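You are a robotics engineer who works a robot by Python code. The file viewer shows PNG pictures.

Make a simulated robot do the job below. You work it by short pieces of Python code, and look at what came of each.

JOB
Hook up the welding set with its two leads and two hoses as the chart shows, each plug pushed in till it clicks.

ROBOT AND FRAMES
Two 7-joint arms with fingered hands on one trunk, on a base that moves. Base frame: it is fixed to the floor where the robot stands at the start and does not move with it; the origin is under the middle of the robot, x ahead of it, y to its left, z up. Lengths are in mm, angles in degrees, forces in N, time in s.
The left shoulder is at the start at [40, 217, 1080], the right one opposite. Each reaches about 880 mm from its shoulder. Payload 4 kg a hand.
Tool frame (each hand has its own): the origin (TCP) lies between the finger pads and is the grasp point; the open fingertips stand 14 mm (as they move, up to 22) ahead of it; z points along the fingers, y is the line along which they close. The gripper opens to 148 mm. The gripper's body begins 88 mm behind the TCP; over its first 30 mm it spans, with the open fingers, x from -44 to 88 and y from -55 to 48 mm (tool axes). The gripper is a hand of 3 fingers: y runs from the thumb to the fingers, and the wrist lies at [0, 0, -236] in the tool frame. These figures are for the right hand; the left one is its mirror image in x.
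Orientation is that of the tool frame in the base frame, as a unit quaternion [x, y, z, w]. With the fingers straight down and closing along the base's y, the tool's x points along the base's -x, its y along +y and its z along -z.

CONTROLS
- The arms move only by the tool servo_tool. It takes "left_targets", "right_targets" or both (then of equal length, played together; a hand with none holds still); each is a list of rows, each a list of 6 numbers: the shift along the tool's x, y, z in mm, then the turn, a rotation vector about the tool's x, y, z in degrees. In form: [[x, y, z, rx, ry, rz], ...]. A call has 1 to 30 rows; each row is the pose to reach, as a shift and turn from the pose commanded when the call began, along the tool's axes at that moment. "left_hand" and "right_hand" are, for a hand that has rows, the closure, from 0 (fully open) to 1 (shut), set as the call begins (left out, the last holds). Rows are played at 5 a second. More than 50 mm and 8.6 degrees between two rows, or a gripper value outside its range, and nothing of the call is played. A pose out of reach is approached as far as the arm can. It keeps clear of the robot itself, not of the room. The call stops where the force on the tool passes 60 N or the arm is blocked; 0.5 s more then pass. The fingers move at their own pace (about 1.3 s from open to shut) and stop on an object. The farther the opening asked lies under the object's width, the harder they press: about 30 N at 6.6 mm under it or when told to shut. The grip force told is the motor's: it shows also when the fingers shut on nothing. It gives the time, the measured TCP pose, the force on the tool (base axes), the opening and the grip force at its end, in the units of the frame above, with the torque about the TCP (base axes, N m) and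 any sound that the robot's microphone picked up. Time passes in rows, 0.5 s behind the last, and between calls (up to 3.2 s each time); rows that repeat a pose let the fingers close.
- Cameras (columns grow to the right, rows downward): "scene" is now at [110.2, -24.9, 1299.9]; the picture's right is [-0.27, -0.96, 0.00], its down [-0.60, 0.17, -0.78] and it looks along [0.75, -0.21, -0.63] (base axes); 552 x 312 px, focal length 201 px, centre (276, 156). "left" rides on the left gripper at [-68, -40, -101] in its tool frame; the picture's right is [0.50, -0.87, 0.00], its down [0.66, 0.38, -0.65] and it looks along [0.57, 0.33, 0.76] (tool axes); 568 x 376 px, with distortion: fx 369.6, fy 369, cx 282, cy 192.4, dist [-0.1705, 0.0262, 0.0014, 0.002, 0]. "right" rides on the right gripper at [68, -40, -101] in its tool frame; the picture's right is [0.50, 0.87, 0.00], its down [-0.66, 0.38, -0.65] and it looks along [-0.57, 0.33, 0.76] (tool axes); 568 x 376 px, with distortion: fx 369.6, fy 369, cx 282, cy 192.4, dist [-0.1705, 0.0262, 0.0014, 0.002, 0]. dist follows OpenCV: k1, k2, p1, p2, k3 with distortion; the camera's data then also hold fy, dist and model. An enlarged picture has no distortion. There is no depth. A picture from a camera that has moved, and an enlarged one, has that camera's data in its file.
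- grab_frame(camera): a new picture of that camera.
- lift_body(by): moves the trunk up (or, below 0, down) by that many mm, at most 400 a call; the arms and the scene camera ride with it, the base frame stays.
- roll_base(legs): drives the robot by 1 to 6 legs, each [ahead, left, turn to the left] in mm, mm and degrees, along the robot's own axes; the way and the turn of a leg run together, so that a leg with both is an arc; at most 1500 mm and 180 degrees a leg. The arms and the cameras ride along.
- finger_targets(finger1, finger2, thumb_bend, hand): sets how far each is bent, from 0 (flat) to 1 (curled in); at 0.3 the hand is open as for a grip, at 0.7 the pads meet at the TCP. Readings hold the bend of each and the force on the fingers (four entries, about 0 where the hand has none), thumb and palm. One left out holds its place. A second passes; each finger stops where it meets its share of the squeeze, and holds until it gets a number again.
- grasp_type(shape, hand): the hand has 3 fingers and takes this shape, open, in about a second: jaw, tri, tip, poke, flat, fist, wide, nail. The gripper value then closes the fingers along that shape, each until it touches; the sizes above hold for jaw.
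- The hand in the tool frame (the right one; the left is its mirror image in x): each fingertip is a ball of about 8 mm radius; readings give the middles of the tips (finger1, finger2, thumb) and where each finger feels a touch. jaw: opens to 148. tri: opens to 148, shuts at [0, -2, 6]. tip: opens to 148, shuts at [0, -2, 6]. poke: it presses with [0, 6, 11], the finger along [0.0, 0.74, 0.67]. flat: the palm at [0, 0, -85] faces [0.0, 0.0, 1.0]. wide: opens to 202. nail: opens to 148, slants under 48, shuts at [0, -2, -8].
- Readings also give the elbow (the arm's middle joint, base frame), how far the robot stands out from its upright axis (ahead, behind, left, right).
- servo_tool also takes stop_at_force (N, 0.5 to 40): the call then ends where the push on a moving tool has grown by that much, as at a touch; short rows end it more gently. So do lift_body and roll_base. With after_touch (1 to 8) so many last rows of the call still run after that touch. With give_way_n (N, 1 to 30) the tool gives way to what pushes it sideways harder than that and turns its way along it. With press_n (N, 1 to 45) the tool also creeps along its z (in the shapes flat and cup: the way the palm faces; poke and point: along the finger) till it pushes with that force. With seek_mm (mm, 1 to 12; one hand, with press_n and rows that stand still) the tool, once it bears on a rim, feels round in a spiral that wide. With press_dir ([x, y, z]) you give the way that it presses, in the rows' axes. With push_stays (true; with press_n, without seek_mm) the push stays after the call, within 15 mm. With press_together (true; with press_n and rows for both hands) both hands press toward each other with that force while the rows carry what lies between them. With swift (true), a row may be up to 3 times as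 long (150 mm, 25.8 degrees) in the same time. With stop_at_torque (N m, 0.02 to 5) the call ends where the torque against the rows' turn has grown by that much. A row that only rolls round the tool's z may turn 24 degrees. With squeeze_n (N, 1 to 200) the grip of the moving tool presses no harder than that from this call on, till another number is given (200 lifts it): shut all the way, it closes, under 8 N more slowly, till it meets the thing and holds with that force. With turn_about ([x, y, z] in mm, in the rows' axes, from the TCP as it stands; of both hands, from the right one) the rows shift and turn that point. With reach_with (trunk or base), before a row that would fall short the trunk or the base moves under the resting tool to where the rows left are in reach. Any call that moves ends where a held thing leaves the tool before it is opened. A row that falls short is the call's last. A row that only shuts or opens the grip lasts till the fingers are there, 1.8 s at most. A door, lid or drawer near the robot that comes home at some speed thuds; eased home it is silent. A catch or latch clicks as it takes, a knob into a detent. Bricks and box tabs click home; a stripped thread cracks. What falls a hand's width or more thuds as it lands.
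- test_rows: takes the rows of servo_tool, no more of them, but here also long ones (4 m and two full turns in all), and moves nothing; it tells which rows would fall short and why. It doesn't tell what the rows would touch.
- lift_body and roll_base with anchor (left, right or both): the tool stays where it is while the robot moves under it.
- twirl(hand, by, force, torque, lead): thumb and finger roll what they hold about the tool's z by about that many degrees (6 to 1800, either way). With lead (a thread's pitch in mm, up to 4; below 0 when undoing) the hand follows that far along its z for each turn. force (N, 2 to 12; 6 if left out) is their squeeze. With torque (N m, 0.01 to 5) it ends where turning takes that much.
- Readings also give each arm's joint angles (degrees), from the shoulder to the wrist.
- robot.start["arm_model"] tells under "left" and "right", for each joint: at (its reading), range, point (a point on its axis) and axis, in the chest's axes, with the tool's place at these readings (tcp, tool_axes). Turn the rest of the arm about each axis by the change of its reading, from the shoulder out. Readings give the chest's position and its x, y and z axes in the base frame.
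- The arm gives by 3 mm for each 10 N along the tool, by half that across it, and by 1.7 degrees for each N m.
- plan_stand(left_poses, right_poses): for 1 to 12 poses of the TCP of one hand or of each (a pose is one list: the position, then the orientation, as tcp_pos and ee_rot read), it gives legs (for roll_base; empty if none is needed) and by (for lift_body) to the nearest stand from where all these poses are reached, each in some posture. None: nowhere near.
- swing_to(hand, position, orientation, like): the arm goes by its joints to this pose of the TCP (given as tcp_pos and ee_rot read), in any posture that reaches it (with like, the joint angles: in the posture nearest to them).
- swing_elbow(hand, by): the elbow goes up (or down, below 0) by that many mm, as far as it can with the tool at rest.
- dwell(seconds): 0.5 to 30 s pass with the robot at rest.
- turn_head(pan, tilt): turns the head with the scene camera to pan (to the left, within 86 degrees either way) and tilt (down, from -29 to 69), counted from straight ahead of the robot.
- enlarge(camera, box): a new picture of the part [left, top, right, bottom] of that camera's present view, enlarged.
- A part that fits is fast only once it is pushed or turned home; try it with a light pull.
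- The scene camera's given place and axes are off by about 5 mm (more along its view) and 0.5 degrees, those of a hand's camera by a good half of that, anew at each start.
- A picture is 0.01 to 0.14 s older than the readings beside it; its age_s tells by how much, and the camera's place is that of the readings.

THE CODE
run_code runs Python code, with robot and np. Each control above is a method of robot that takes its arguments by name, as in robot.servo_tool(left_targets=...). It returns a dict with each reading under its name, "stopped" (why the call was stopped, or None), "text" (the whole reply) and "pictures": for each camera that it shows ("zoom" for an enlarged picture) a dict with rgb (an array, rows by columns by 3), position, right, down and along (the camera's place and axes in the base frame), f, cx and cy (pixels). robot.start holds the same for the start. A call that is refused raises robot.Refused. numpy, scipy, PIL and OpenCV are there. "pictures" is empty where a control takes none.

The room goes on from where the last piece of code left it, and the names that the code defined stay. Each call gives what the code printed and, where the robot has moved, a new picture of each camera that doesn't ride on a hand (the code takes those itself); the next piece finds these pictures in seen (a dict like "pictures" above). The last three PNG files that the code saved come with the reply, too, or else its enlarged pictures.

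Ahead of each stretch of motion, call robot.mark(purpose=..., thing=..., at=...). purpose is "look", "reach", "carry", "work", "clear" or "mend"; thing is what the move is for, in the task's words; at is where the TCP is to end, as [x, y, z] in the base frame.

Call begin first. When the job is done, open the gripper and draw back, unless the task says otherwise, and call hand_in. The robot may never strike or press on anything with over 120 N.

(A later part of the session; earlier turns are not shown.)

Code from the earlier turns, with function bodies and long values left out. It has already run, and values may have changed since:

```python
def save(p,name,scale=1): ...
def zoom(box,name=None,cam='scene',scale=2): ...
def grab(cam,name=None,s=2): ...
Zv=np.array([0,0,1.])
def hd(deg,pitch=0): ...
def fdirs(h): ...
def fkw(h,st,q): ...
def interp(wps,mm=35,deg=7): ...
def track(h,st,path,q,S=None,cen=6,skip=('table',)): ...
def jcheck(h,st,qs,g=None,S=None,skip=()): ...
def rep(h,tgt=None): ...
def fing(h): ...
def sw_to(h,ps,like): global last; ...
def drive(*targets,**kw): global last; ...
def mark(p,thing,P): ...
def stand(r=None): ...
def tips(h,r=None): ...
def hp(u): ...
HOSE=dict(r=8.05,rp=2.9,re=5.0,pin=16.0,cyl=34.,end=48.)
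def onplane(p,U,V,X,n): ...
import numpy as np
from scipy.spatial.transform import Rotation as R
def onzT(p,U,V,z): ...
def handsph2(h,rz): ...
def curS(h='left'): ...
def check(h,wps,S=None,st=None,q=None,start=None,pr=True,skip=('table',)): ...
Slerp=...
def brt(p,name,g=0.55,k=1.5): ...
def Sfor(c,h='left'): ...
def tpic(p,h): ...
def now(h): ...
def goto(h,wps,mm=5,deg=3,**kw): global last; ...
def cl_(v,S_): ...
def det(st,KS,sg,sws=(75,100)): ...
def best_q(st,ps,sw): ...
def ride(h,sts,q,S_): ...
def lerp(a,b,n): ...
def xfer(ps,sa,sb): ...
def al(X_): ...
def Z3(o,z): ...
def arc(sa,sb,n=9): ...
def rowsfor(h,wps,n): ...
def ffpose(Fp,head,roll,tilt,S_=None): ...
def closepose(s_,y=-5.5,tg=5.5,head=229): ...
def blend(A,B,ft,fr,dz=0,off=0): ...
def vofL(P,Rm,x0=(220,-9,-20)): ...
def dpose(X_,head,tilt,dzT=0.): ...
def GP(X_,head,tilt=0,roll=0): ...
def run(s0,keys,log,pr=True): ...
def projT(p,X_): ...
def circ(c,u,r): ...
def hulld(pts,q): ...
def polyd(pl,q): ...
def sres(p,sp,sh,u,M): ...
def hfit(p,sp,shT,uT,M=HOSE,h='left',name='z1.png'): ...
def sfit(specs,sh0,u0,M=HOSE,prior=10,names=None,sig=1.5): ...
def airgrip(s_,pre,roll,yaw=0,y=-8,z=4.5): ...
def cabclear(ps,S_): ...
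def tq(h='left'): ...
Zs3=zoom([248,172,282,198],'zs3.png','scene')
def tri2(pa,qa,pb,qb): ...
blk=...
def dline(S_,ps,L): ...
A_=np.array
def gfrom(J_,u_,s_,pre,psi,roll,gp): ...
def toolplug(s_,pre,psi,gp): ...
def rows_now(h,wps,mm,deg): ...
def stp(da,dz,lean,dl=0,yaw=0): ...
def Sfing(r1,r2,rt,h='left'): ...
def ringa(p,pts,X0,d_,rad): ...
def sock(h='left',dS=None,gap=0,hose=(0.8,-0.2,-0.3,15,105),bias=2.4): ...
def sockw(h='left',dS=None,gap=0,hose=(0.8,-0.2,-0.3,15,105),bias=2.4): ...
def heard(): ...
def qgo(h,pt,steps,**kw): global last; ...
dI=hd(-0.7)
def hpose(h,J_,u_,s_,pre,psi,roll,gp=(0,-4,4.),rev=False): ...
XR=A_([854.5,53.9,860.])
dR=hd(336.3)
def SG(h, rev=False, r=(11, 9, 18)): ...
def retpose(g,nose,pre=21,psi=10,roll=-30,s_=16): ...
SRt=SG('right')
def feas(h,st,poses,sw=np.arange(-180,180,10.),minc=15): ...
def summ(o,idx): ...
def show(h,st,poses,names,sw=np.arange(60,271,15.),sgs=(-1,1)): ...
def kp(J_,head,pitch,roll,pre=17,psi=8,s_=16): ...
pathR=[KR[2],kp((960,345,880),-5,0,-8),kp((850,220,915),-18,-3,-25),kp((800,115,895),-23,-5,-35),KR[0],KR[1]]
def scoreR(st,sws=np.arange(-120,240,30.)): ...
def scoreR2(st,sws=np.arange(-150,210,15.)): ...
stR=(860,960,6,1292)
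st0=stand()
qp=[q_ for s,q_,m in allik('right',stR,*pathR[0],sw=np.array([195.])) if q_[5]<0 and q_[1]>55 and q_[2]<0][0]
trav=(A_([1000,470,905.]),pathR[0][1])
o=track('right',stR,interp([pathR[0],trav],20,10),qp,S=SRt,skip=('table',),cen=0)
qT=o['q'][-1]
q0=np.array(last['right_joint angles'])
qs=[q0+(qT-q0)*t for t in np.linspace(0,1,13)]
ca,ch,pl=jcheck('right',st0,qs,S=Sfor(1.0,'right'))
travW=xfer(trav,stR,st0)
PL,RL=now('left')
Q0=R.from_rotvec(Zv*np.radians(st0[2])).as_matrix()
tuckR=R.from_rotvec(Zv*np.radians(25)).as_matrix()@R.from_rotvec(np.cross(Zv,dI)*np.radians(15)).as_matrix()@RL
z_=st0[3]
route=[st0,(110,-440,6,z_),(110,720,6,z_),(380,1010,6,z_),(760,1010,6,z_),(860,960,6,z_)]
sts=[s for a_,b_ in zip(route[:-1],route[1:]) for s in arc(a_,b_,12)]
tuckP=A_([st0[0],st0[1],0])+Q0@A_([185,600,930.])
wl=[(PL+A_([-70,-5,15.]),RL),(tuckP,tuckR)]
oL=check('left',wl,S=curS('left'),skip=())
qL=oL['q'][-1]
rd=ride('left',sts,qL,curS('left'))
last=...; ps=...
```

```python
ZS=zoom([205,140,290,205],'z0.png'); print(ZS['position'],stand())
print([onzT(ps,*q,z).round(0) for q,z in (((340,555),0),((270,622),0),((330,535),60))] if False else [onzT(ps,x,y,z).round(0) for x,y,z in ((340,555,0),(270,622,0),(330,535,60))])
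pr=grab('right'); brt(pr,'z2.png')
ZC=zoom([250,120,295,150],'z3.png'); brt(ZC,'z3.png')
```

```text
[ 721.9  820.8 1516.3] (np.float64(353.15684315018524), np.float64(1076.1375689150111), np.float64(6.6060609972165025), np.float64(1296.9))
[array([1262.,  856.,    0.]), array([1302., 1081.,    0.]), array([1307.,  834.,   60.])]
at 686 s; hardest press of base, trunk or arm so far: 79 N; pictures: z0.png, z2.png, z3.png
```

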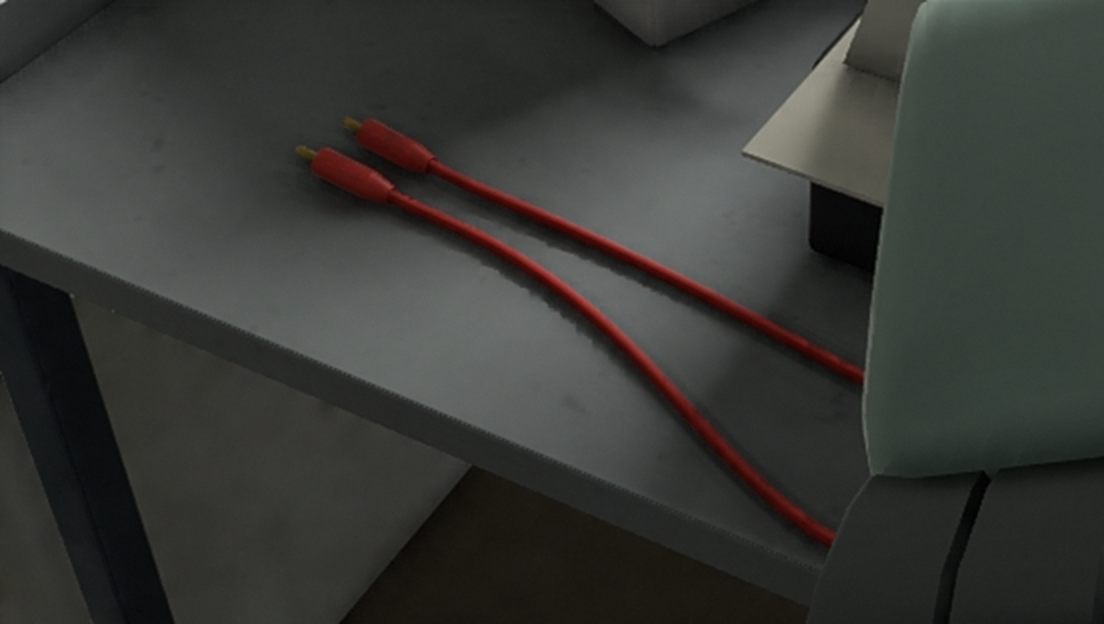

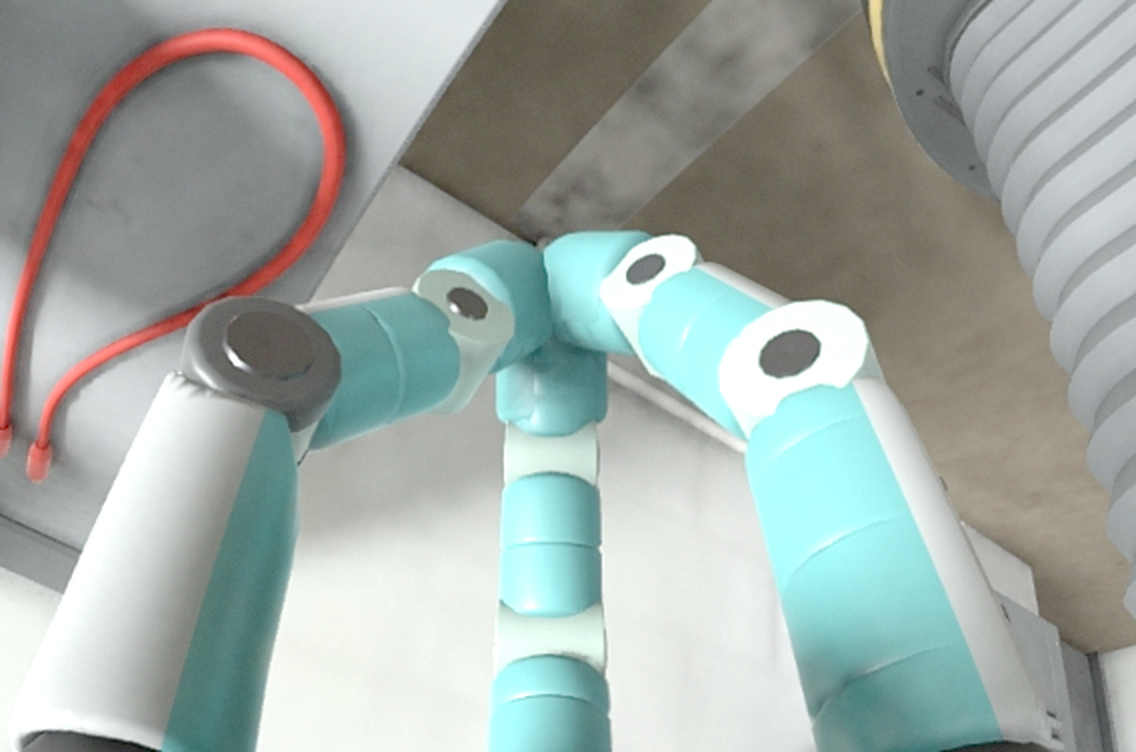

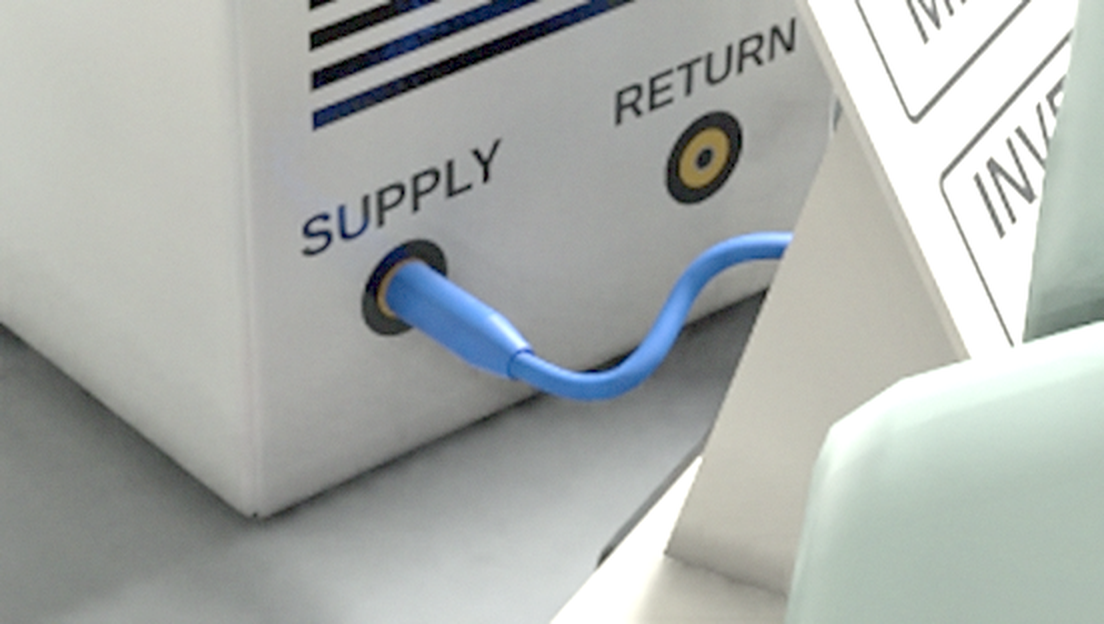

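```python
ZC1=ZC
pa=[(433,167),(520,208),(620,253),(740,312),(860,377)]; pb=[(390,196),(470,234),(560,288),(640,358),(720,448),(830,538)]
Aa=[onzT(ZS,*q,807) for q in pa]; Bb=[onzT(ZS,*q,807) for q in pb]
print('A',np.round(Aa).tolist(),'tip',onzT(ZS,346,122,810).round(1),onzT(ZS,433,167,810).round(1)); print('B',np.round(Bb).tolist(),'tip',onzT(ZS,298,150,810).round(1),onzT(ZS,390,196,810).round(1))
lp=[(7,420),(20,300),(55,190),(100,105),(160,55),(220,40),(280,55),(322,105),(335,160),(318,220),(270,275),(190,315),(100,355),(55,395),(42,440)]
Lp=np.array([onzT(pr,*q,806) for q in lp]); print(Lp.round(0).tolist()); print('len',np.linalg.norm(np.diff(Lp,axis=0),axis=1).sum())
print('RETURN',onplane(ZC,704,158,XR,dR).round(1),'SUPPLY',onplane(ZC,404,286,XR,dR).round(1),'cooler corner',onzT(ZC,257,518,803).round(1),'plate corner',onzT(ZS,742,152,935).round(1),'box corner',onzT(ZS,812,248,803).round(1))
```

```text
A [[971.0, 363.0, 807.0], [909.0, 370.0, 807.0], [842.0, 375.0, 807.0], [765.0, 385.0, 807.0], [690.0, 397.0, 807.0]] tip [1035.9  356.6  810. ] [969.  366.1 810. ]
B [[978.0, 394.0, 807.0], [921.0, 400.0, 807.0], [856.0, 413.0, 807.0], [793.0, 437.0, 807.0], [729.0, 470.0, 807.0], [658.0, 494.0, 807.0]] tip [1044.2  389.2  810. ] [975.4 397.1 810. ]
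[[965.0, 366.0, 806.0], [793.0, 378.0, 806.0], [692.0, 394.0, 806.0], [632.0, 408.0, 806.0], [597.0, 425.0, 806.0], [579.0, 442.0, 806.0], [572.0, 461.0, 806.0], [581.0, 479.0, 806.0], [599.0, 491.0, 806.0], [629.0, 496.0, 806.0], [673.0, 490.0, 806.0], [729.0, 465.0, 806.0], [808.0, 426.0, 806.0], [885.0, 401.0, 806.0], [970.0, 393.0, 806.0]]
len 852.3157417818669
RETURN [854.9  54.8 858.4] SUPPLY [899.2 155.7 859.2] cooler corner [920.5 204.2 803. ] plate corner [751.3 404.6 935. ] box corner [755.4 320.1 803. ]
at 686 s; hardest press of base, trunk or arm so far: 79 N; pictures: none, as the robot has not moved
```

```python
import os,glob
from PIL import Image
print(os.getcwd(), len(glob.glob('*.png')), sorted(glob.glob('*.png'),key=os.path.getmtime)[-12:])
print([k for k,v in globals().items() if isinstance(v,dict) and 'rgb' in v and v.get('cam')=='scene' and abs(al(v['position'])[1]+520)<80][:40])
print({k:v for k,v in ZC1.items() if k!='rgb'})
```

```text
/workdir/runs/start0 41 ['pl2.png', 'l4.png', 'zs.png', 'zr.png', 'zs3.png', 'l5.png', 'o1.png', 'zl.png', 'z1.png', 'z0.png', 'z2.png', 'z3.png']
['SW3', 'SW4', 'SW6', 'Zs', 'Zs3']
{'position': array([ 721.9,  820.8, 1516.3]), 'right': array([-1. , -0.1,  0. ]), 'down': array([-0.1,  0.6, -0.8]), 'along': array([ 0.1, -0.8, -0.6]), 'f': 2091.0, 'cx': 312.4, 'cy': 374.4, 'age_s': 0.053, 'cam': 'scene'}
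at 686 s; hardest press of base, trunk or arm so far: 79 N; pictures: none, as the robot has not moved
```

```python
for k in ['SW3','SW4','SW6','Zs','Zs3']: v=globals()[k]; print(k,al(v['position']).round(0),al(v['along']).round(3).tolist(),v['f'])
old=dict(Zs3); k_=312/55; old['f']=201*k_; old['cx']=276+(276-332)*k_; old['cy']=156+(156-132.5)*k_
print('check RETURN',onplane(old,659,458,XR,dR).round(1),'SUPPLY',onplane(old,603,295,XR,dR).round(1))
co=[(497,299),(462,306),(441,314),(455,323),(478,330),(470,350),(463,375),(465,395)]
cod=np.vstack([np.linspace(a,b,15) for a,b in zip(co[:-1],co[1:])])
for q in [(520,362),(560,380),(600,387),(640,365),(660,340),(675,310),(705,268),(750,247),(790,243)]:
    r_=[tri2(ZC1,q,old,k) for k in cod]; e=np.array([x for _,x in r_]); loc=[i for i in range(len(e)) if e[i]<2.5 and e[i]<=e[max(i-1,0)] and e[i]<=e[min(i+1,len(e)-1)]]
    print(q,[(cod[i].round(0).tolist(),r_[i][0].round(0).tolist(),round(e[i],1)) for i in loc], 'min',e.min().round(1))
print([onplane(ZC1,x,y,A_([0,l_,0.]),A_([0,1.,0])).round(0) for x,y,l_ in ((705,268,120),(705,268,100),(705,268,80),(790,243,100),(790,243,80),(790,243,60))])
```

```text
SW3 [ 341. -596. 1527.] [0.69, 0.07, -0.72] 1960.3
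SW4 [ 343. -594. 1442.] [0.689, 0.069, -0.721] 1845.0
SW6 [ 343. -596. 1438.] [0.689, 0.069, -0.721] 1845.0
Zs [ 278. -464. 1503.] [0.286, 0.644, -0.709] 697.0
Zs3 [ 278. -464. 1504.] [0.286, 0.644, -0.709] 2412.7
check RETURN [858.4  62.7 853.4] SUPPLY [902.  162.1 854.9]
(520, 362) [([497.0, 299.0], [852.0, 175.0, 860.0], np.float64(1.0))] min 1.0
(560, 380) [([472.0, 304.0], [840.0, 176.0, 860.0], np.float64(0.0))] min 0.0
(600, 387) [([452.0, 310.0], [828.0, 175.0, 861.0], np.float64(0.1)), ([455.0, 323.0], [829.0, 171.0, 857.0], np.float64(2.4)), ([465.0, 326.0], [832.0, 168.0, 855.0], np.float64(0.2)), ([475.0, 339.0], [834.0, 163.0, 851.0], np.float64(0.1))] min 0.1
(640, 365) [([446.0, 312.0], [819.0, 169.0, 867.0], np.float64(0.0)), ([453.0, 322.0], [821.0, 165.0, 864.0], np.float64(0.0)), ([455.0, 323.0], [822.0, 164.0, 863.0], np.float64(0.4)), ([472.0, 346.0], [826.0, 155.0, 856.0], np.float64(0.0)), ([470.0, 350.0], [826.0, 154.0, 855.0], np.float64(1.7))] min 0.0
(660, 340) [([448.0, 311.0], [816.0, 163.0, 873.0], np.float64(0.1)), ([455.0, 323.0], [818.0, 159.0, 869.0], np.float64(1.1)), ([460.0, 324.0], [819.0, 158.0, 868.0], np.float64(0.2)), ([473.0, 341.0], [822.0, 151.0, 863.0], np.float64(0.2))] min 0.1
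(675, 310) [([462.0, 306.0], [816.0, 157.0, 879.0], np.float64(2.4)), ([456.0, 308.0], [815.0, 157.0, 879.0], np.float64(0.2)), ([473.0, 328.0], [819.0, 149.0, 873.0], np.float64(0.1)), ([477.0, 333.0], [820.0, 147.0, 871.0], np.float64(0.2))] min 0.1
(705, 268) [([464.0, 306.0], [811.0, 148.0, 888.0], np.float64(0.2)), ([462.0, 306.0], [810.0, 148.0, 888.0], np.float64(0.8)), ([478.0, 330.0], [814.0, 139.0, 881.0], np.float64(1.8)), ([478.0, 330.0], [814.0, 139.0, 881.0], np.float64(1.8))] min 0.2
(750, 247) [([454.0, 309.0], [801.0, 142.0, 895.0], np.float64(0.2)), ([470.0, 328.0], [804.0, 134.0, 889.0], np.float64(0.0)), ([476.0, 336.0], [805.0, 131.0, 887.0], np.float64(0.2))] min 0.0
(790, 243) [([441.0, 314.0], [791.0, 138.0, 897.0], np.float64(0.5)), ([441.0, 314.0], [791.0, 138.0, 897.0], np.float64(0.5)), ([470.0, 350.0], [797.0, 123.0, 887.0], np.float64(0.7)), ([470.0, 352.0], [797.0, 123.0, 886.0], np.float64(0.1))] min 0.1
[array([824., 120., 868.]), array([833., 100., 853.]), array([842.,  80., 839.]), array([807., 100., 870.]), array([815.,  80., 856.]), array([824.,  60., 842.])]
at 686 s; hardest press of base, trunk or arm so far: 79 N; pictures: none, as the robot has not moved
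```

```python
st0=stand(); qT=np.array(last['right_joint angles']); z_=st0[3]
route=[st0,(760,1010,6,z_),(860,960,6,z_)]; sts=[s for a_,b_ in zip(route[:-1],route[1:]) for s in arc(a_,b_,12)]
for h,q_,S_ in (('right',qT,Sfor(0.7,'right')),('left',np.array(last['left_joint angles']),curS('left'))):
    rd=ride(h,sts,q_,S_); print(h,min(r[0] for r in rd),min(r[1] for r in rd),rd[-1])
mark('reach','red hose plug',A_([1000,470,913.]))
drive((760,1010,6),(860,960,6))
print(stand(),now('right')[0])
pr=grab('right'); brt(pr,'z0.png'); ps=grab('scene'); save(ps,'z2.png',2)
```

```text
right (44.2, 'board') (36.7, 'chartbase') ((191.2, 'board'), (73.1, 'table'), [1000.0, 436.0, 896.0])
left (158.4, 'cab') (124.7, 'cab') ((158.4, 'cab'), (124.7, 'cab'), [993.0, 1540.0, 958.0])
stand [ 832.5  995.1    6.2 1298.1] None chest [ 836.5  995.5 1298.1] [-0.0033, 0.031, 0.9995] []
(np.float64(832.4788116745177), np.float64(995.1017422133336), np.float64(6.206060997216504), np.float64(1298.1)) [988.5 469.5 917. ]
at 691 s; hardest press of base, trunk or arm so far: 79 N; pictures: scene, z0.png, z2.png
```

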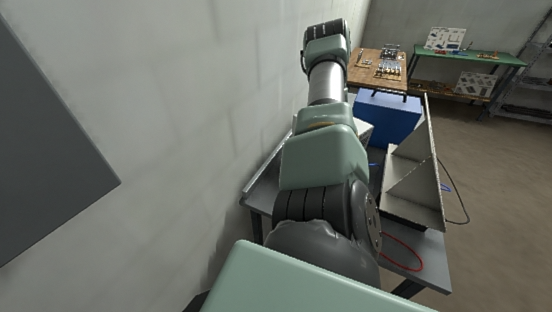

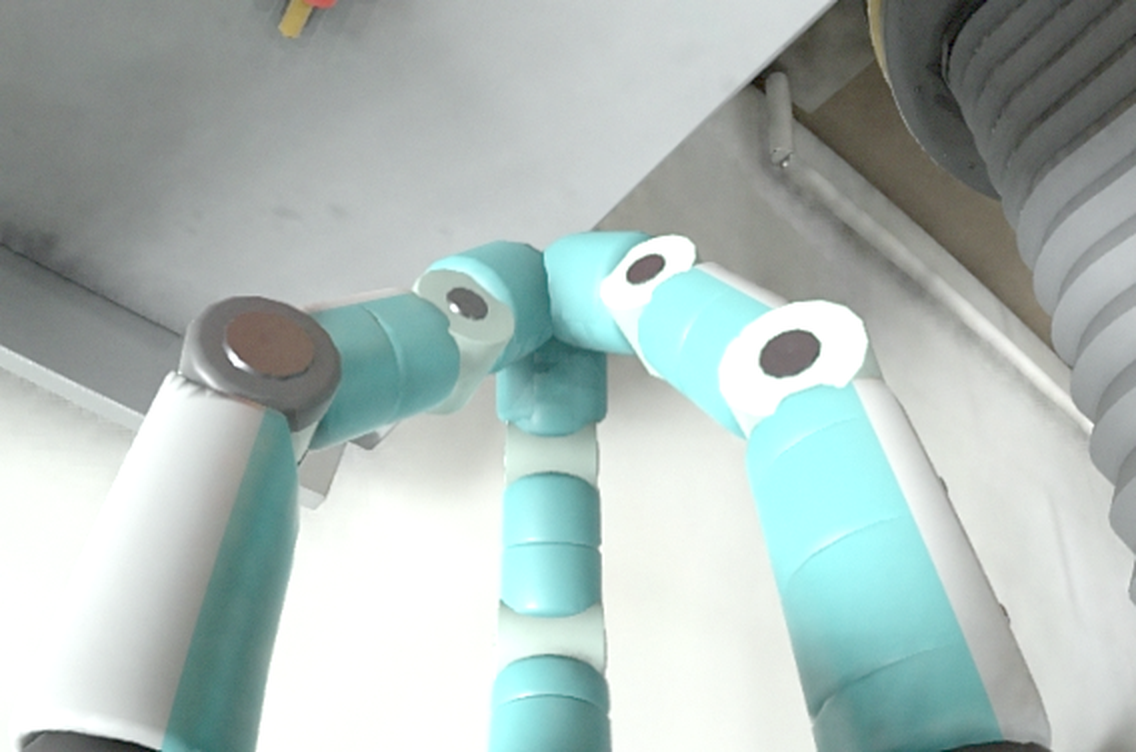

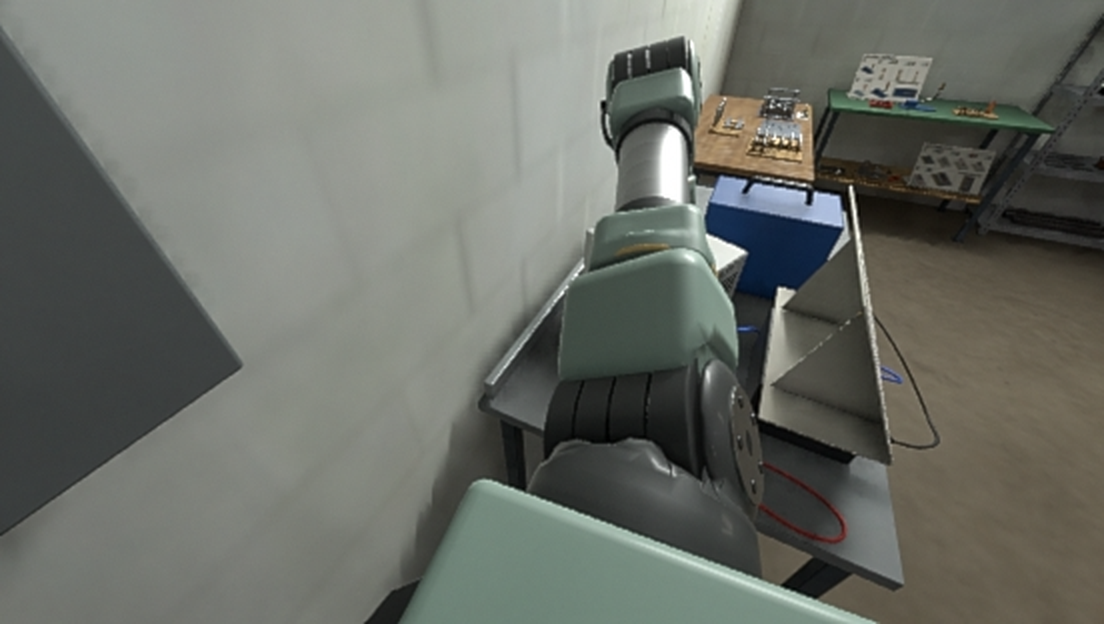

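```python
print(last['text'])
print(al(last['chest position']),[al(v).round(4).tolist() for v in last['chest axes']], al([*last['robot x, y, heading'][:2],0]))
pl=grab('left'); brt(pl,'z0.png')
print(now('left')[0],now('right')[0])
```

```text
time_s: 690.6
left_tcp_pos: [1432.0, 1174.8, 935.5]
left_ee_rot: [0.985, -0.14, 0.092, 0.049]
left_contact_force: [-0.1, 0.0, 0.2]
left_torque: [0.0, 0.02, -0.03]
left_grip_width: 30.6
left_grip_force: 0.1
left_shape: fingers
left_bend: [0.68, 0.7, 0.54]
left_finger forces: [0.1, 0.0, 0.0, 0.1, 0.0, 0.0]
left_fingertips: [[-11.2, 5.7, 5.6], [6.8, 3.7, 5.9], [0.4, -38.3, 6.8]]
left_joint angles: [-5.8, 118.3, -65.2, 115.4, 135.7, -8.0, -123.3]
left_elbow: [1304.7, 1154.4, 1442.8]
right_tcp_pos: [1087.0, 123.4, 917.3]
right_ee_rot: [0.118, 0.984, -0.031, 0.129]
right_contact_force: [-0.4, 0.6, 0.4]
right_torque: [-0.02, 0.02, -0.01]
right_grip_width: 0.0
right_grip_force: 30.5
right_shape: jaw
right_bend: [0.71, 0.71, 0.71]
right_finger forces: [0.0, 0.1, 0.0, 0.0, 0.1, 0.0]
right_fingertips: [[5.1, 2.4, 6.1], [-3.4, 2.8, 6.2], [-0.2, -5.7, 4.5]]
right_joint angles: [-31.8, 113.4, -72.3, 126.4, -50.5, -40.1, 75.7]
right_elbow: [1101.7, 58.1, 1391.9]
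trunk travel left (down, up): [-464.0, 41.0]
robot x, y, heading: [1120.7, 630.1, -12.7]
stands out: [276.0, 278.0, 680.0, 588.0]
chest position: [1113.9, 670.8, 1298.1]
chest axes: [[0.9752, -0.221, 0.0101], [0.2213, 0.9748, -0.0295], [-0.0033, 0.031, 0.9995]]
head pan, tilt: [-70.0, 42.0]
hardest press of base, trunk or arm so far: 79 N
stops so far: 2
[ 836.5  995.5 1298.1] [[0.9942, 0.1069, 0.0101], [-0.1065, 0.9939, -0.0295], [-0.0132, 0.0283, 0.9995]] [856.1 959.2   0. ]
[ 973.3 1572.8  935.6] [988.5 469.5 917. ]
at 691 s; hardest press of base, trunk or arm so far: 79 N; pictures: z0.png
```

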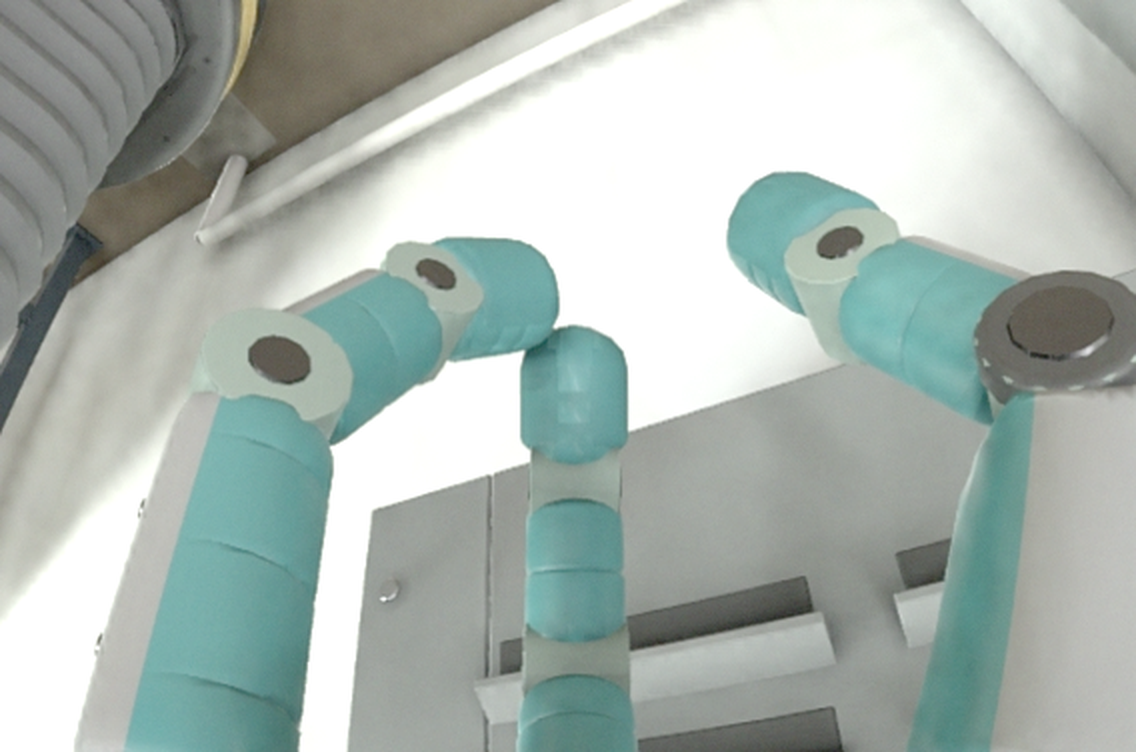

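```python
JA=A_([970,365,810.]); uA=hd(-8); JBr=A_([976,396,810.]); uBr=hd(-6.5)
def SfR(r1,r2,rt):
    S_=handsph2('right',{k:(r_,6.) for k,r_ in zip(fdirs('right'),(r1,r2,rt))}).copy(); S_[[4,11,18],3]+=3; return S_
print(fdirs('right'))
G=hpose('right',JA,uA,16.5,16,6,4,gp=(0,-13.5,7.5)); hov=(G[0]+A_([0,0,20.]),G[1]); P0,R0=now('right')
via=(A_([990,410,885.]),Slerp([0,1],R.from_matrix([R0,G[1]]))(0.6).as_matrix())
SO=SfR(11.8,8.2,35); o=check('right',[via,hov],S=SO,skip=()); print(G[0],G[1].round(2))
if o['ok'] and o['hand'][0]>8:
    mark('reach','red hose plug',G[0])
    last=robot.finger_targets(finger1=0.68,finger2=0.70,thumb_bend=0.555,hand='right')
    goto('right',[via,hov],mm=13,deg=5,hold=3,squeeze_n=28)
    ZR=zoom([198,30,368,220],'z0.png','right'); brt(ZR,'z0.png'); print(last['chest axes'][2])
```

```text
{'finger1': array([0.9, 0.5, 0. ]), 'finger2': array([-0.9,  0.5,  0. ]), 'thumb_bend': array([ 0., -1.,  0.])}
check {'err': 0.0, 'arm': (122.3, 'cooler', 12, 8), 'hand': (19.4, 'table', 0, 8), 'marg': 21} [-27. 101. -73.  96. -87. -32. 116.] sw -167
[984.7 376.  817.7] [[-1.   0.   0.3]
 [ 0.1  1.   0. ]
 [-0.3  0.  -1. ]]
right stop None t 696.1 P [986.5 375.6 836.7] F [0.4 0.4 0.2] T [ 0. -0.  0.] q [-28.  99. -72.  96. -85. -31. 113.] sw -168 elbow [ 975.  391. 1310.] 
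  >> left_mean force: [-0.13, -0.17, -0.02]
  >> right_mean force: [0.19, 0.0, -0.24]
  >> right joints allow a turn about the tool's z of: [70.0, -280.0]
  >> hardest press of base, trunk or arm so far: 79 N
  >> stops so far: 2
right tips [[9.9, 5.8, 5.9], [-7.1, 4.2, 5.8], [0.1, -35.7, 5.1]] bend [0.68, 0.7, 0.55] ff [0.0, 0.0, 0.1, 0.1, 0.0, 0.0] w 28.4 gf 0.0
[-0.0015, 0.0307, 0.9995]
at 696 s; hardest press of base, trunk or arm so far: 79 N; pictures: scene, z0.png
```

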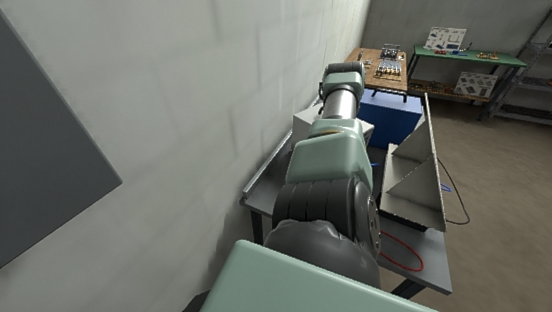

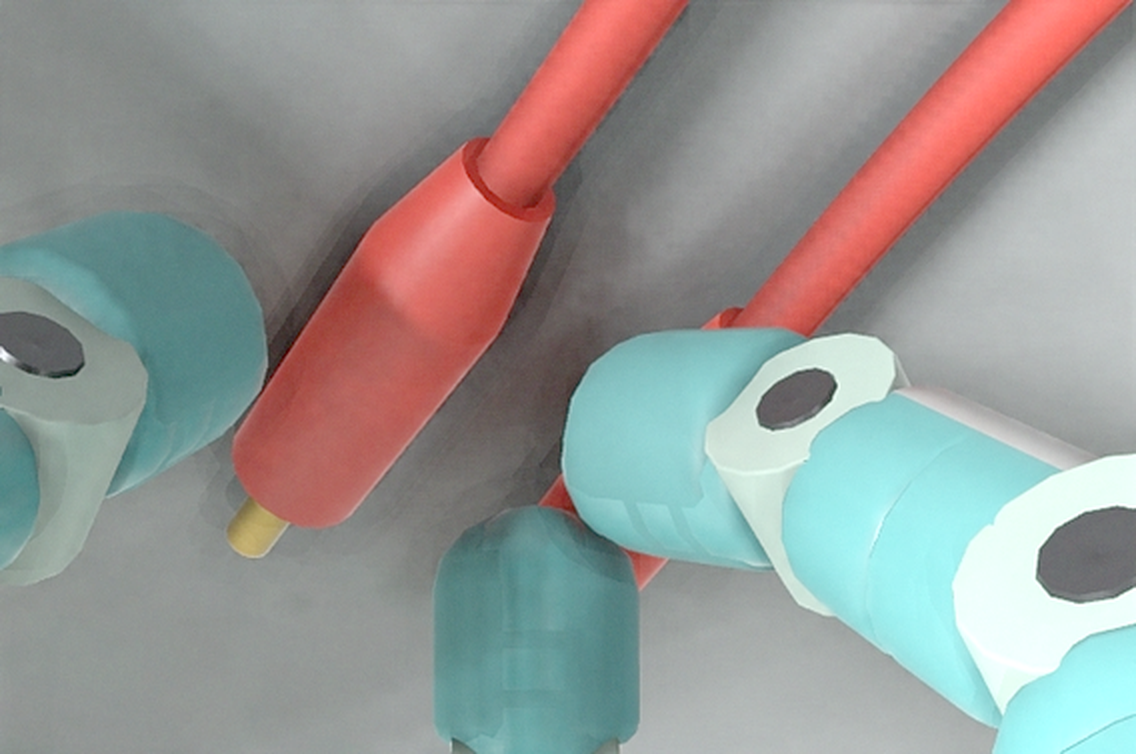

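```python
def rfit(p,sp,shT,uT,name='z1.png'):
    P_,R_=tpic(p,'right'); sh,u=sfit([(p,sp)],P_+R_@shT,R_@uT,HOSE,names=[name]); a,b=R_.T@(sh-P_),R_.T@u; J_=a-48*b; s_=-J_[0]/b[0]
    print('sh',sh.round(1),hp(u),'J',(sh-48*u).round(1),'| tool: s %.1f y %.1f z %.1f yaw %.1f prelean %.1f'%(s_,*(J_+s_*b)[1:],np.degrees(np.arctan2(-b[1],-b[0])),np.degrees(np.arcsin(b[2])))); return a,b
sp=dict(body=[(468,141),(420,185),(369,232),(305,328),(242,424),(232,458),(244,492),(278,519),(318,528),(345,519),(420,428),(497,336),(527,270),(555,207)],
        rear=[(462,158),(474,187),(505,213),(535,221)],ring=[(362,262),(385,303),(425,333),(470,345)],pin=[(250,498),(228,530),(232,549),(248,558),(265,554),(290,523)])
Pp,Rp=tpic(ZR,'right')
shR,uR=rfit(ZR,sp,Rp.T@(JA+48*uA-Pp),Rp.T@uA)
print('on plane z=810: J',onzT(ZR,508,181,810).round(1),'Rb rear',onzT(ZR,765,340,810).round(1), onzT(ZR,1070,0,806).round(1))
print(tips('right'))
```

```text
res px [0, -1, -2, -1, 0, 0, 2, 0, -1, -2, -2, 0, -1, 1, -2, -2, 0, 0, -1, 0, 1, 0, 1, 2, 2, 2, 0, 0] sd [0.6, 0.1, 0.5, 0.2, 0.4]
sh [1020.9  357.7  808.1] (354.1, 3.1) J [973.2 362.7 805.5] | tool: s 20.6 y -15.9 z 29.8 yaw 3.6 prelean 13.3
on plane z=810: J [970.  361.8 810. ] Rb rear [973.5 391.  810. ] [934.5 393.4 806. ]
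[array([978.9, 382. , 828.4]), array([995.1, 379.5, 833.2]), array([986.3, 340. , 830.9])]
at 696 s; hardest press of base, trunk or arm so far: 79 N; pictures: z1.png
```

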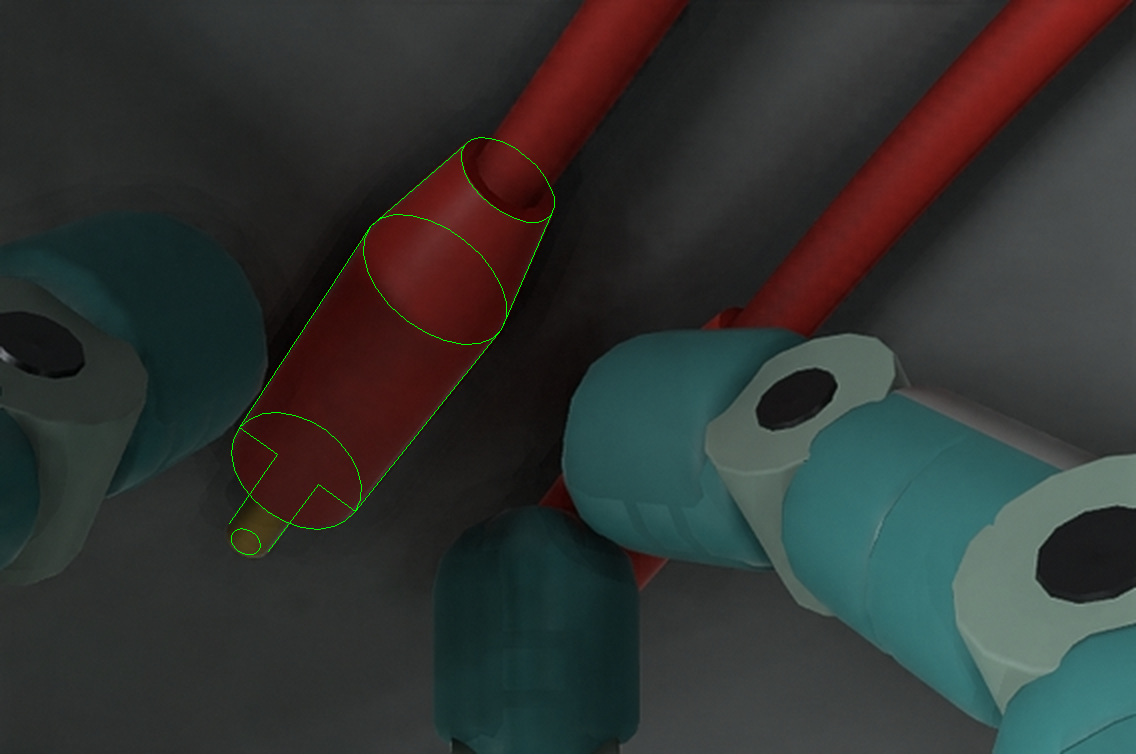

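```python
JA=A_([971.2,362.2,810.]); uA=hd(-6.2); lA=np.cross(Zv,uA)
Rm=hpose('right',JA,uA,16.5,17.5,6,4.5)[1]
T_=np.array(last['right_fingertips']); tw=T_@Rm.T; print('tips rel TCP (along,left,up)',[(round(t@uA,1),round(t@lA,1),round(t[2],1)) for t in tw])
def placeR(J_,u_,s_thumb,lat_front,z_rear,Rm):
    l_=np.cross(Zv,u_); tw=np.array(last['right_fingertips'])@Rm.T
    xm=(Rm@A_([0,-12,6.]))@u_
    P=J_+u_*(s_thumb-xm)+l_*(lat_front-tw[1]@l_); P[2]=z_rear-tw[0][2]; return P,Rm
G1=placeR(JA,uA,17.5,15.4,818,Rm); G2=placeR(JA,uA,17.5,15.4,806,Rm)
print([( round((G2[0]+t-JA)@uA,1), round((G2[0]+t-JA)@lA,1), round((G2[0]+t)[2],1)) for t in tw])
goto('right',[G1],mm=5,deg=2)
goto('right',[G2],mm=1.5,deg=2,stop_at_force=3); print(np.round(tips('right'),1))
ZR=zoom([198,60,368,250],'z0.png','right'); brt(ZR,'z0.png')
```

```text
tips rel TCP (along,left,up) [(np.float64(-8.2), np.float64(5.4), np.float64(-8.4)), (np.float64(8.1), np.float64(5.2), np.float64(-3.1)), (np.float64(5.0), np.float64(-35.1), np.float64(-6.5))]
[(np.float64(6.3), np.float64(15.6), np.float64(806.0)), (np.float64(22.6), np.float64(15.4), np.float64(811.2)), (np.float64(19.5), np.float64(-24.9), np.float64(807.8))]
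right stop None t 697.1 P [985.8 371.  826. ] F [-0.3  0.6  0.2] T [0. 0. 0.] q [-29.  96. -72.  92. -91. -33. 118.] sw -168 elbow [ 972.  387. 1301.] 
  >> right joints allow a turn about the tool's z of: [60.0, -280.0]
  >> hardest press of base, trunk or arm so far: 79 N
  >> stops so far: 2
right tips [[9.9, 5.8, 5.9], [-7.1, 4.2, 5.8], [0.1, -35.7, 5.1]] bend [0.68, 0.7, 0.55] ff [0.0, 0.0, 0.0, 0.1, 0.0, 0.1] w 28.4 gf 0.1
right stop stopped in row 9 (right hand): the force on the tool changed by as much as was asked; the commanded pose now lies on the row's line, as far along as the tool got t 699.4 P [986.7 371.3 817.4] F [-0.4  0.4 -0.1] T [ 0. -0. -0.] q [-29.  95. -71.  91. -93. -32. 119.] sw -169 elbow [ 966.  387. 1289.] 
  >> right joints allow a turn about the tool's z of: [60.0, -280.0]
  >> hardest press of base, trunk or arm so far: 79 N
  >> stops so far: 2
  >> stopped in row 9 (right hand): the force on the tool changed by as much as was asked; the commanded pose now lies on the row's line, as far along as the tool got
right tips [[9.9, 5.8, 5.9], [-7.1, 4.2, 5.8], [-0.8, -35.0, 6.0]] bend [0.68, 0.7, 0.55] ff [0.1, 0.0, 0.0, 0.0, 0.1, 0.1] w 26.7 gf 0.2
[[979.2 377.5 809. ]
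 [995.3 375.6 814.3]
 [989.1 336.6 810.1]]
at 699 s; hardest press of base, trunk or arm so far: 79 N; pictures: scene, z0.png
```

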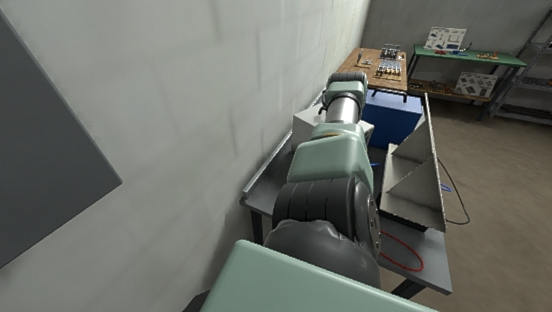

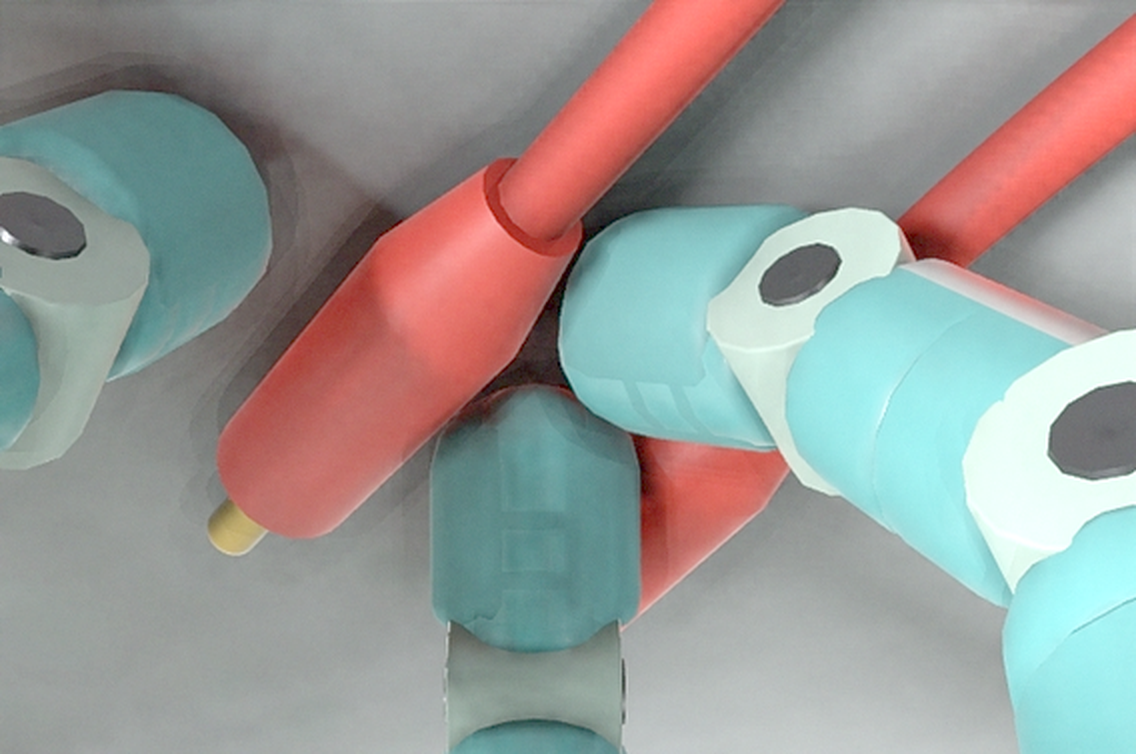

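```python
sp=dict(body=[(492,161),(438,198),(381,236),(305,333),(228,430),(217,465),(230,500),(263,529),(305,538),(335,528),(425,443),(514,358),(548,298),(582,238)],
        rear=[(485,182),(497,217),(528,246),(562,256)],pin=[(230,501),(208,525),(212,546),(230,556),(246,552),(268,531)])
Pp,Rp=tpic(ZR,'right')
shR,uR=rfit(ZR,sp,Rp.T@(JA+48*uA-Pp),Rp.T@uA)
print('Rb edge',[onzT(ZR,*q,809).round(1) for q in ((640,612),(765,507),(790,462))],'hose',onzT(ZR,935,240,806).round(1))
```

```text
res px [1, 0, 1, -2, -4, 0, 2, 1, -1, -2, -1, 0, 0, 0, -3, -1, 0, 0, -1, 0, 1, 0, 0, 1] sd [0.6, 0.1, 0.4, 0.2, 0.3]
sh [1022.   358.7  809.3] (353.7, 3.7) J [974.4 364.  806.2] | tool: s 16.6 y -11.1 z 11.8 yaw 5.9 prelean 14.0
Rb edge [array([1024.8,  404.7,  809. ]), array([996.9, 403.4, 809. ]), array([988.7, 400.6, 809. ])] hose [959.  393.9 806. ]
at 699 s; hardest press of base, trunk or arm so far: 79 N; pictures: z1.png
```

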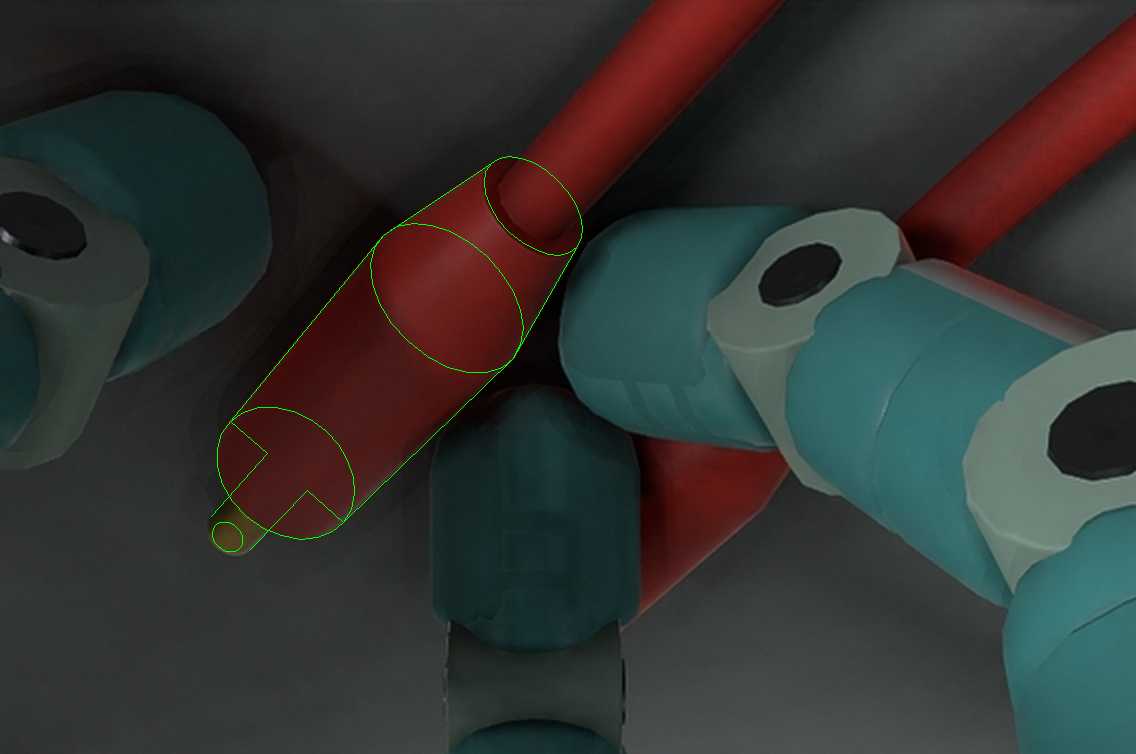

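```python
P0,R0=now('right'); t1=P0+R0@A_(last['right_fingertips'][0])
Q=R.from_rotvec(lA*np.radians(3.5)).as_matrix(); Q2=R.from_rotvec(uA*np.radians(-1.5)).as_matrix(); Rm=Q2@Q@R0
Pn=t1+A_([0,0,-3.6])+lA*0.6-Rm@A_(last['right_fingertips'][0]); print(np.round(Pn+np.array(last['right_fingertips'])@Rm.T,1))
mark('reach','red hose plug',Pn)
goto('right',[(Pn,Rm)],mm=1.5,deg=1.3,hold=2); print(np.round(tips('right'),1),last.get('right_mean force'))
if abs(last['right_contact_force'][2])<12:
    last=robot.finger_targets(thumb_bend=0.8,hand='right'); rep('right'); fing('right'); print(last.get('right_touch'))
ZR=zoom([198,60,368,250],'z0.png','right'); brt(ZR,'z0.png')
```

```text
[[979.8 379.5 807.1]
 [996.2 377.7 811.4]
 [989.8 338.6 808.3]]
right stop None t 701.0 P [988.8 370.4 817.5] F [ 1.7 -0.4  5.4] T [-0.  0.  0.] q [-29.  96. -68.  92. -93. -25. 114.] sw -172 elbow [ 970.  387. 1299.] 
  >> left_mean force: [-0.12, -0.1, 0.09]
  >> right_mean force: [-0.06, 0.11, 5.43]
  >> right_touch: [[12.6, 1.5, 13.3], -, -]
  >> right joints allow a turn about the tool's z of: [70.0, -280.0]
  >> hardest press of base, trunk or arm so far: 79 N
  >> stops so far: 2
right tips [[10.7, 5.8, 4.5], [-7.1, 4.2, 5.8], [0.6, -36.0, 6.3]] bend [0.68, 0.7, 0.55] ff [5.1, 0.0, 0.0, 0.1, 0.0, 0.0] w 28.9 gf 2.5
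[[979.6 376.3 810.6]
 [997.2 374.6 813.7]
 [989.7 334.5 810.6]] [-0.06, 0.11, 5.43]
right stop None t 702.4 P [988.2 370.2 818.2] F [-0.3 -1.7  9.1] T [0.  0.1 0. ] q [-29.  96. -68.  92. -93. -25. 114.] sw -172 elbow [ 971.  386. 1295.] 
  >> left_mean force: [-0.01, 0.15, -0.17]
  >> right_mean force: [-0.64, -2.35, 7.94]
  >> right_touch: [[10.5, 4.6, 12.4], [-5.9, 3.7, 8.9], [-0.1, -11.2, 8.5]]
  >> hardest press of base, trunk or arm so far: 79 N
  >> stops so far: 2
right tips [[9.9, 9.9, 7.1], [-7.7, 8.6, 6.8], [-0.2, -15.3, 6.7]] bend [0.67, 0.68, 0.67] ff [12.2, 11.2, 0.0, 0.0, 18.3, 0.0] w 12.2 gf 20.6
[[10.5, 4.6, 12.4], [-5.9, 3.7, 8.9], [-0.1, -11.2, 8.5]]
at 702 s; hardest press of base, trunk or arm so far: 79 N; pictures: scene, z0.png
```

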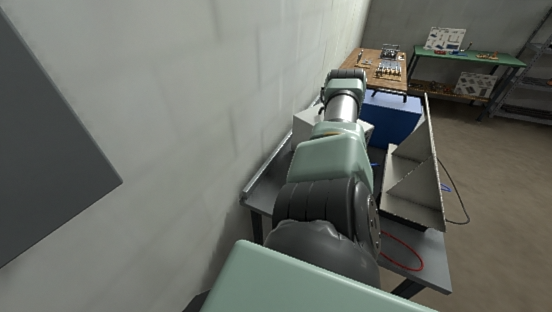

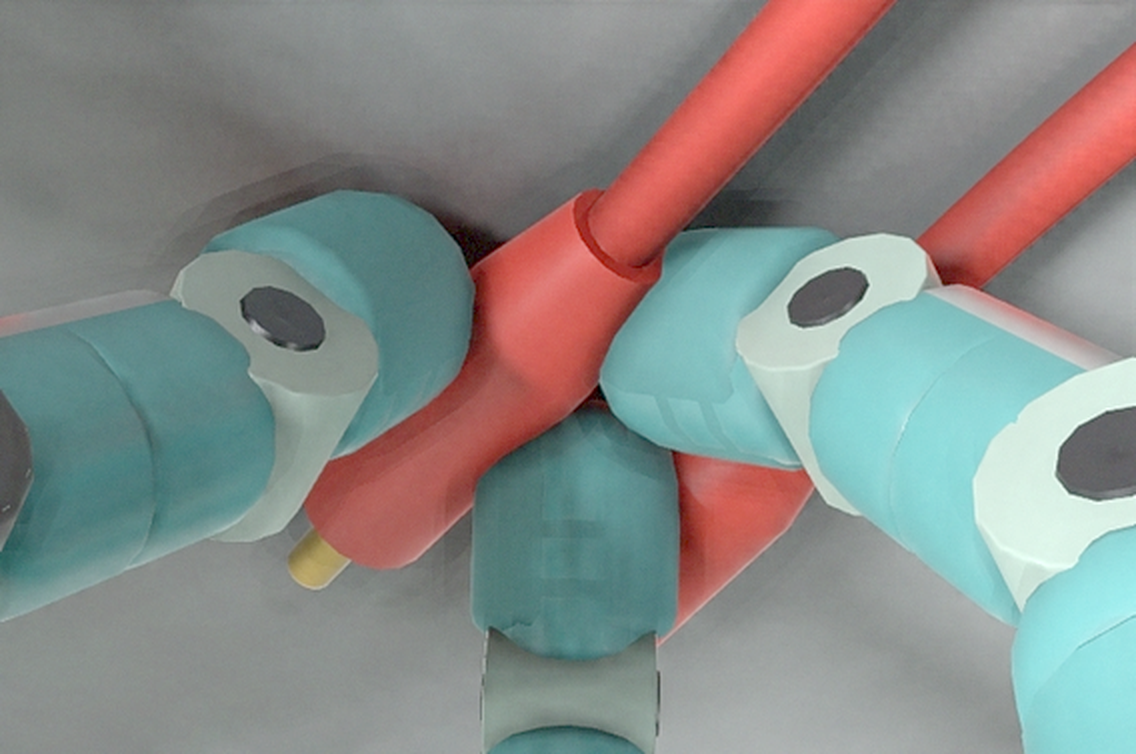

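```python
sp=dict(body=[(583,192),(527,231),(473,269),(304,500),(316,530),(350,562),(388,569),(415,560),(445,534),(470,510),(575,412),(596,388),(662,262)],
        rear=[(574,212),(585,245),(615,273),(645,282)],pin=[(312,531),(289,560),(293,580),(312,590),(328,585),(350,562)])
shR,uR=rfit(ZR,sp,shR+A_([0,9,-1]),uR); print(np.round(tips('right'),1))
```

```text
res px [1, 0, -1, 0, 1, 2, -1, -1, 0, 0, 3, 0, -4, -1, -1, 0, -1, -1, -1, 1, 0, 0, 1] sd [0.7, 0.2, 0.5, 0.2, 0.4]
sh [1021.5  365.7  808.1] (355.6, 2.3) J [973.7 369.4 806.1] | tool: s 16.4 y -2.0 z 13.7 yaw 4.4 prelean 12.0
[[980.3 380.2 809. ]
 [997.3 378.8 813.6]
 [990.  355.  811.5]]
at 702 s; hardest press of base, trunk or arm so far: 79 N; pictures: z1.png
```

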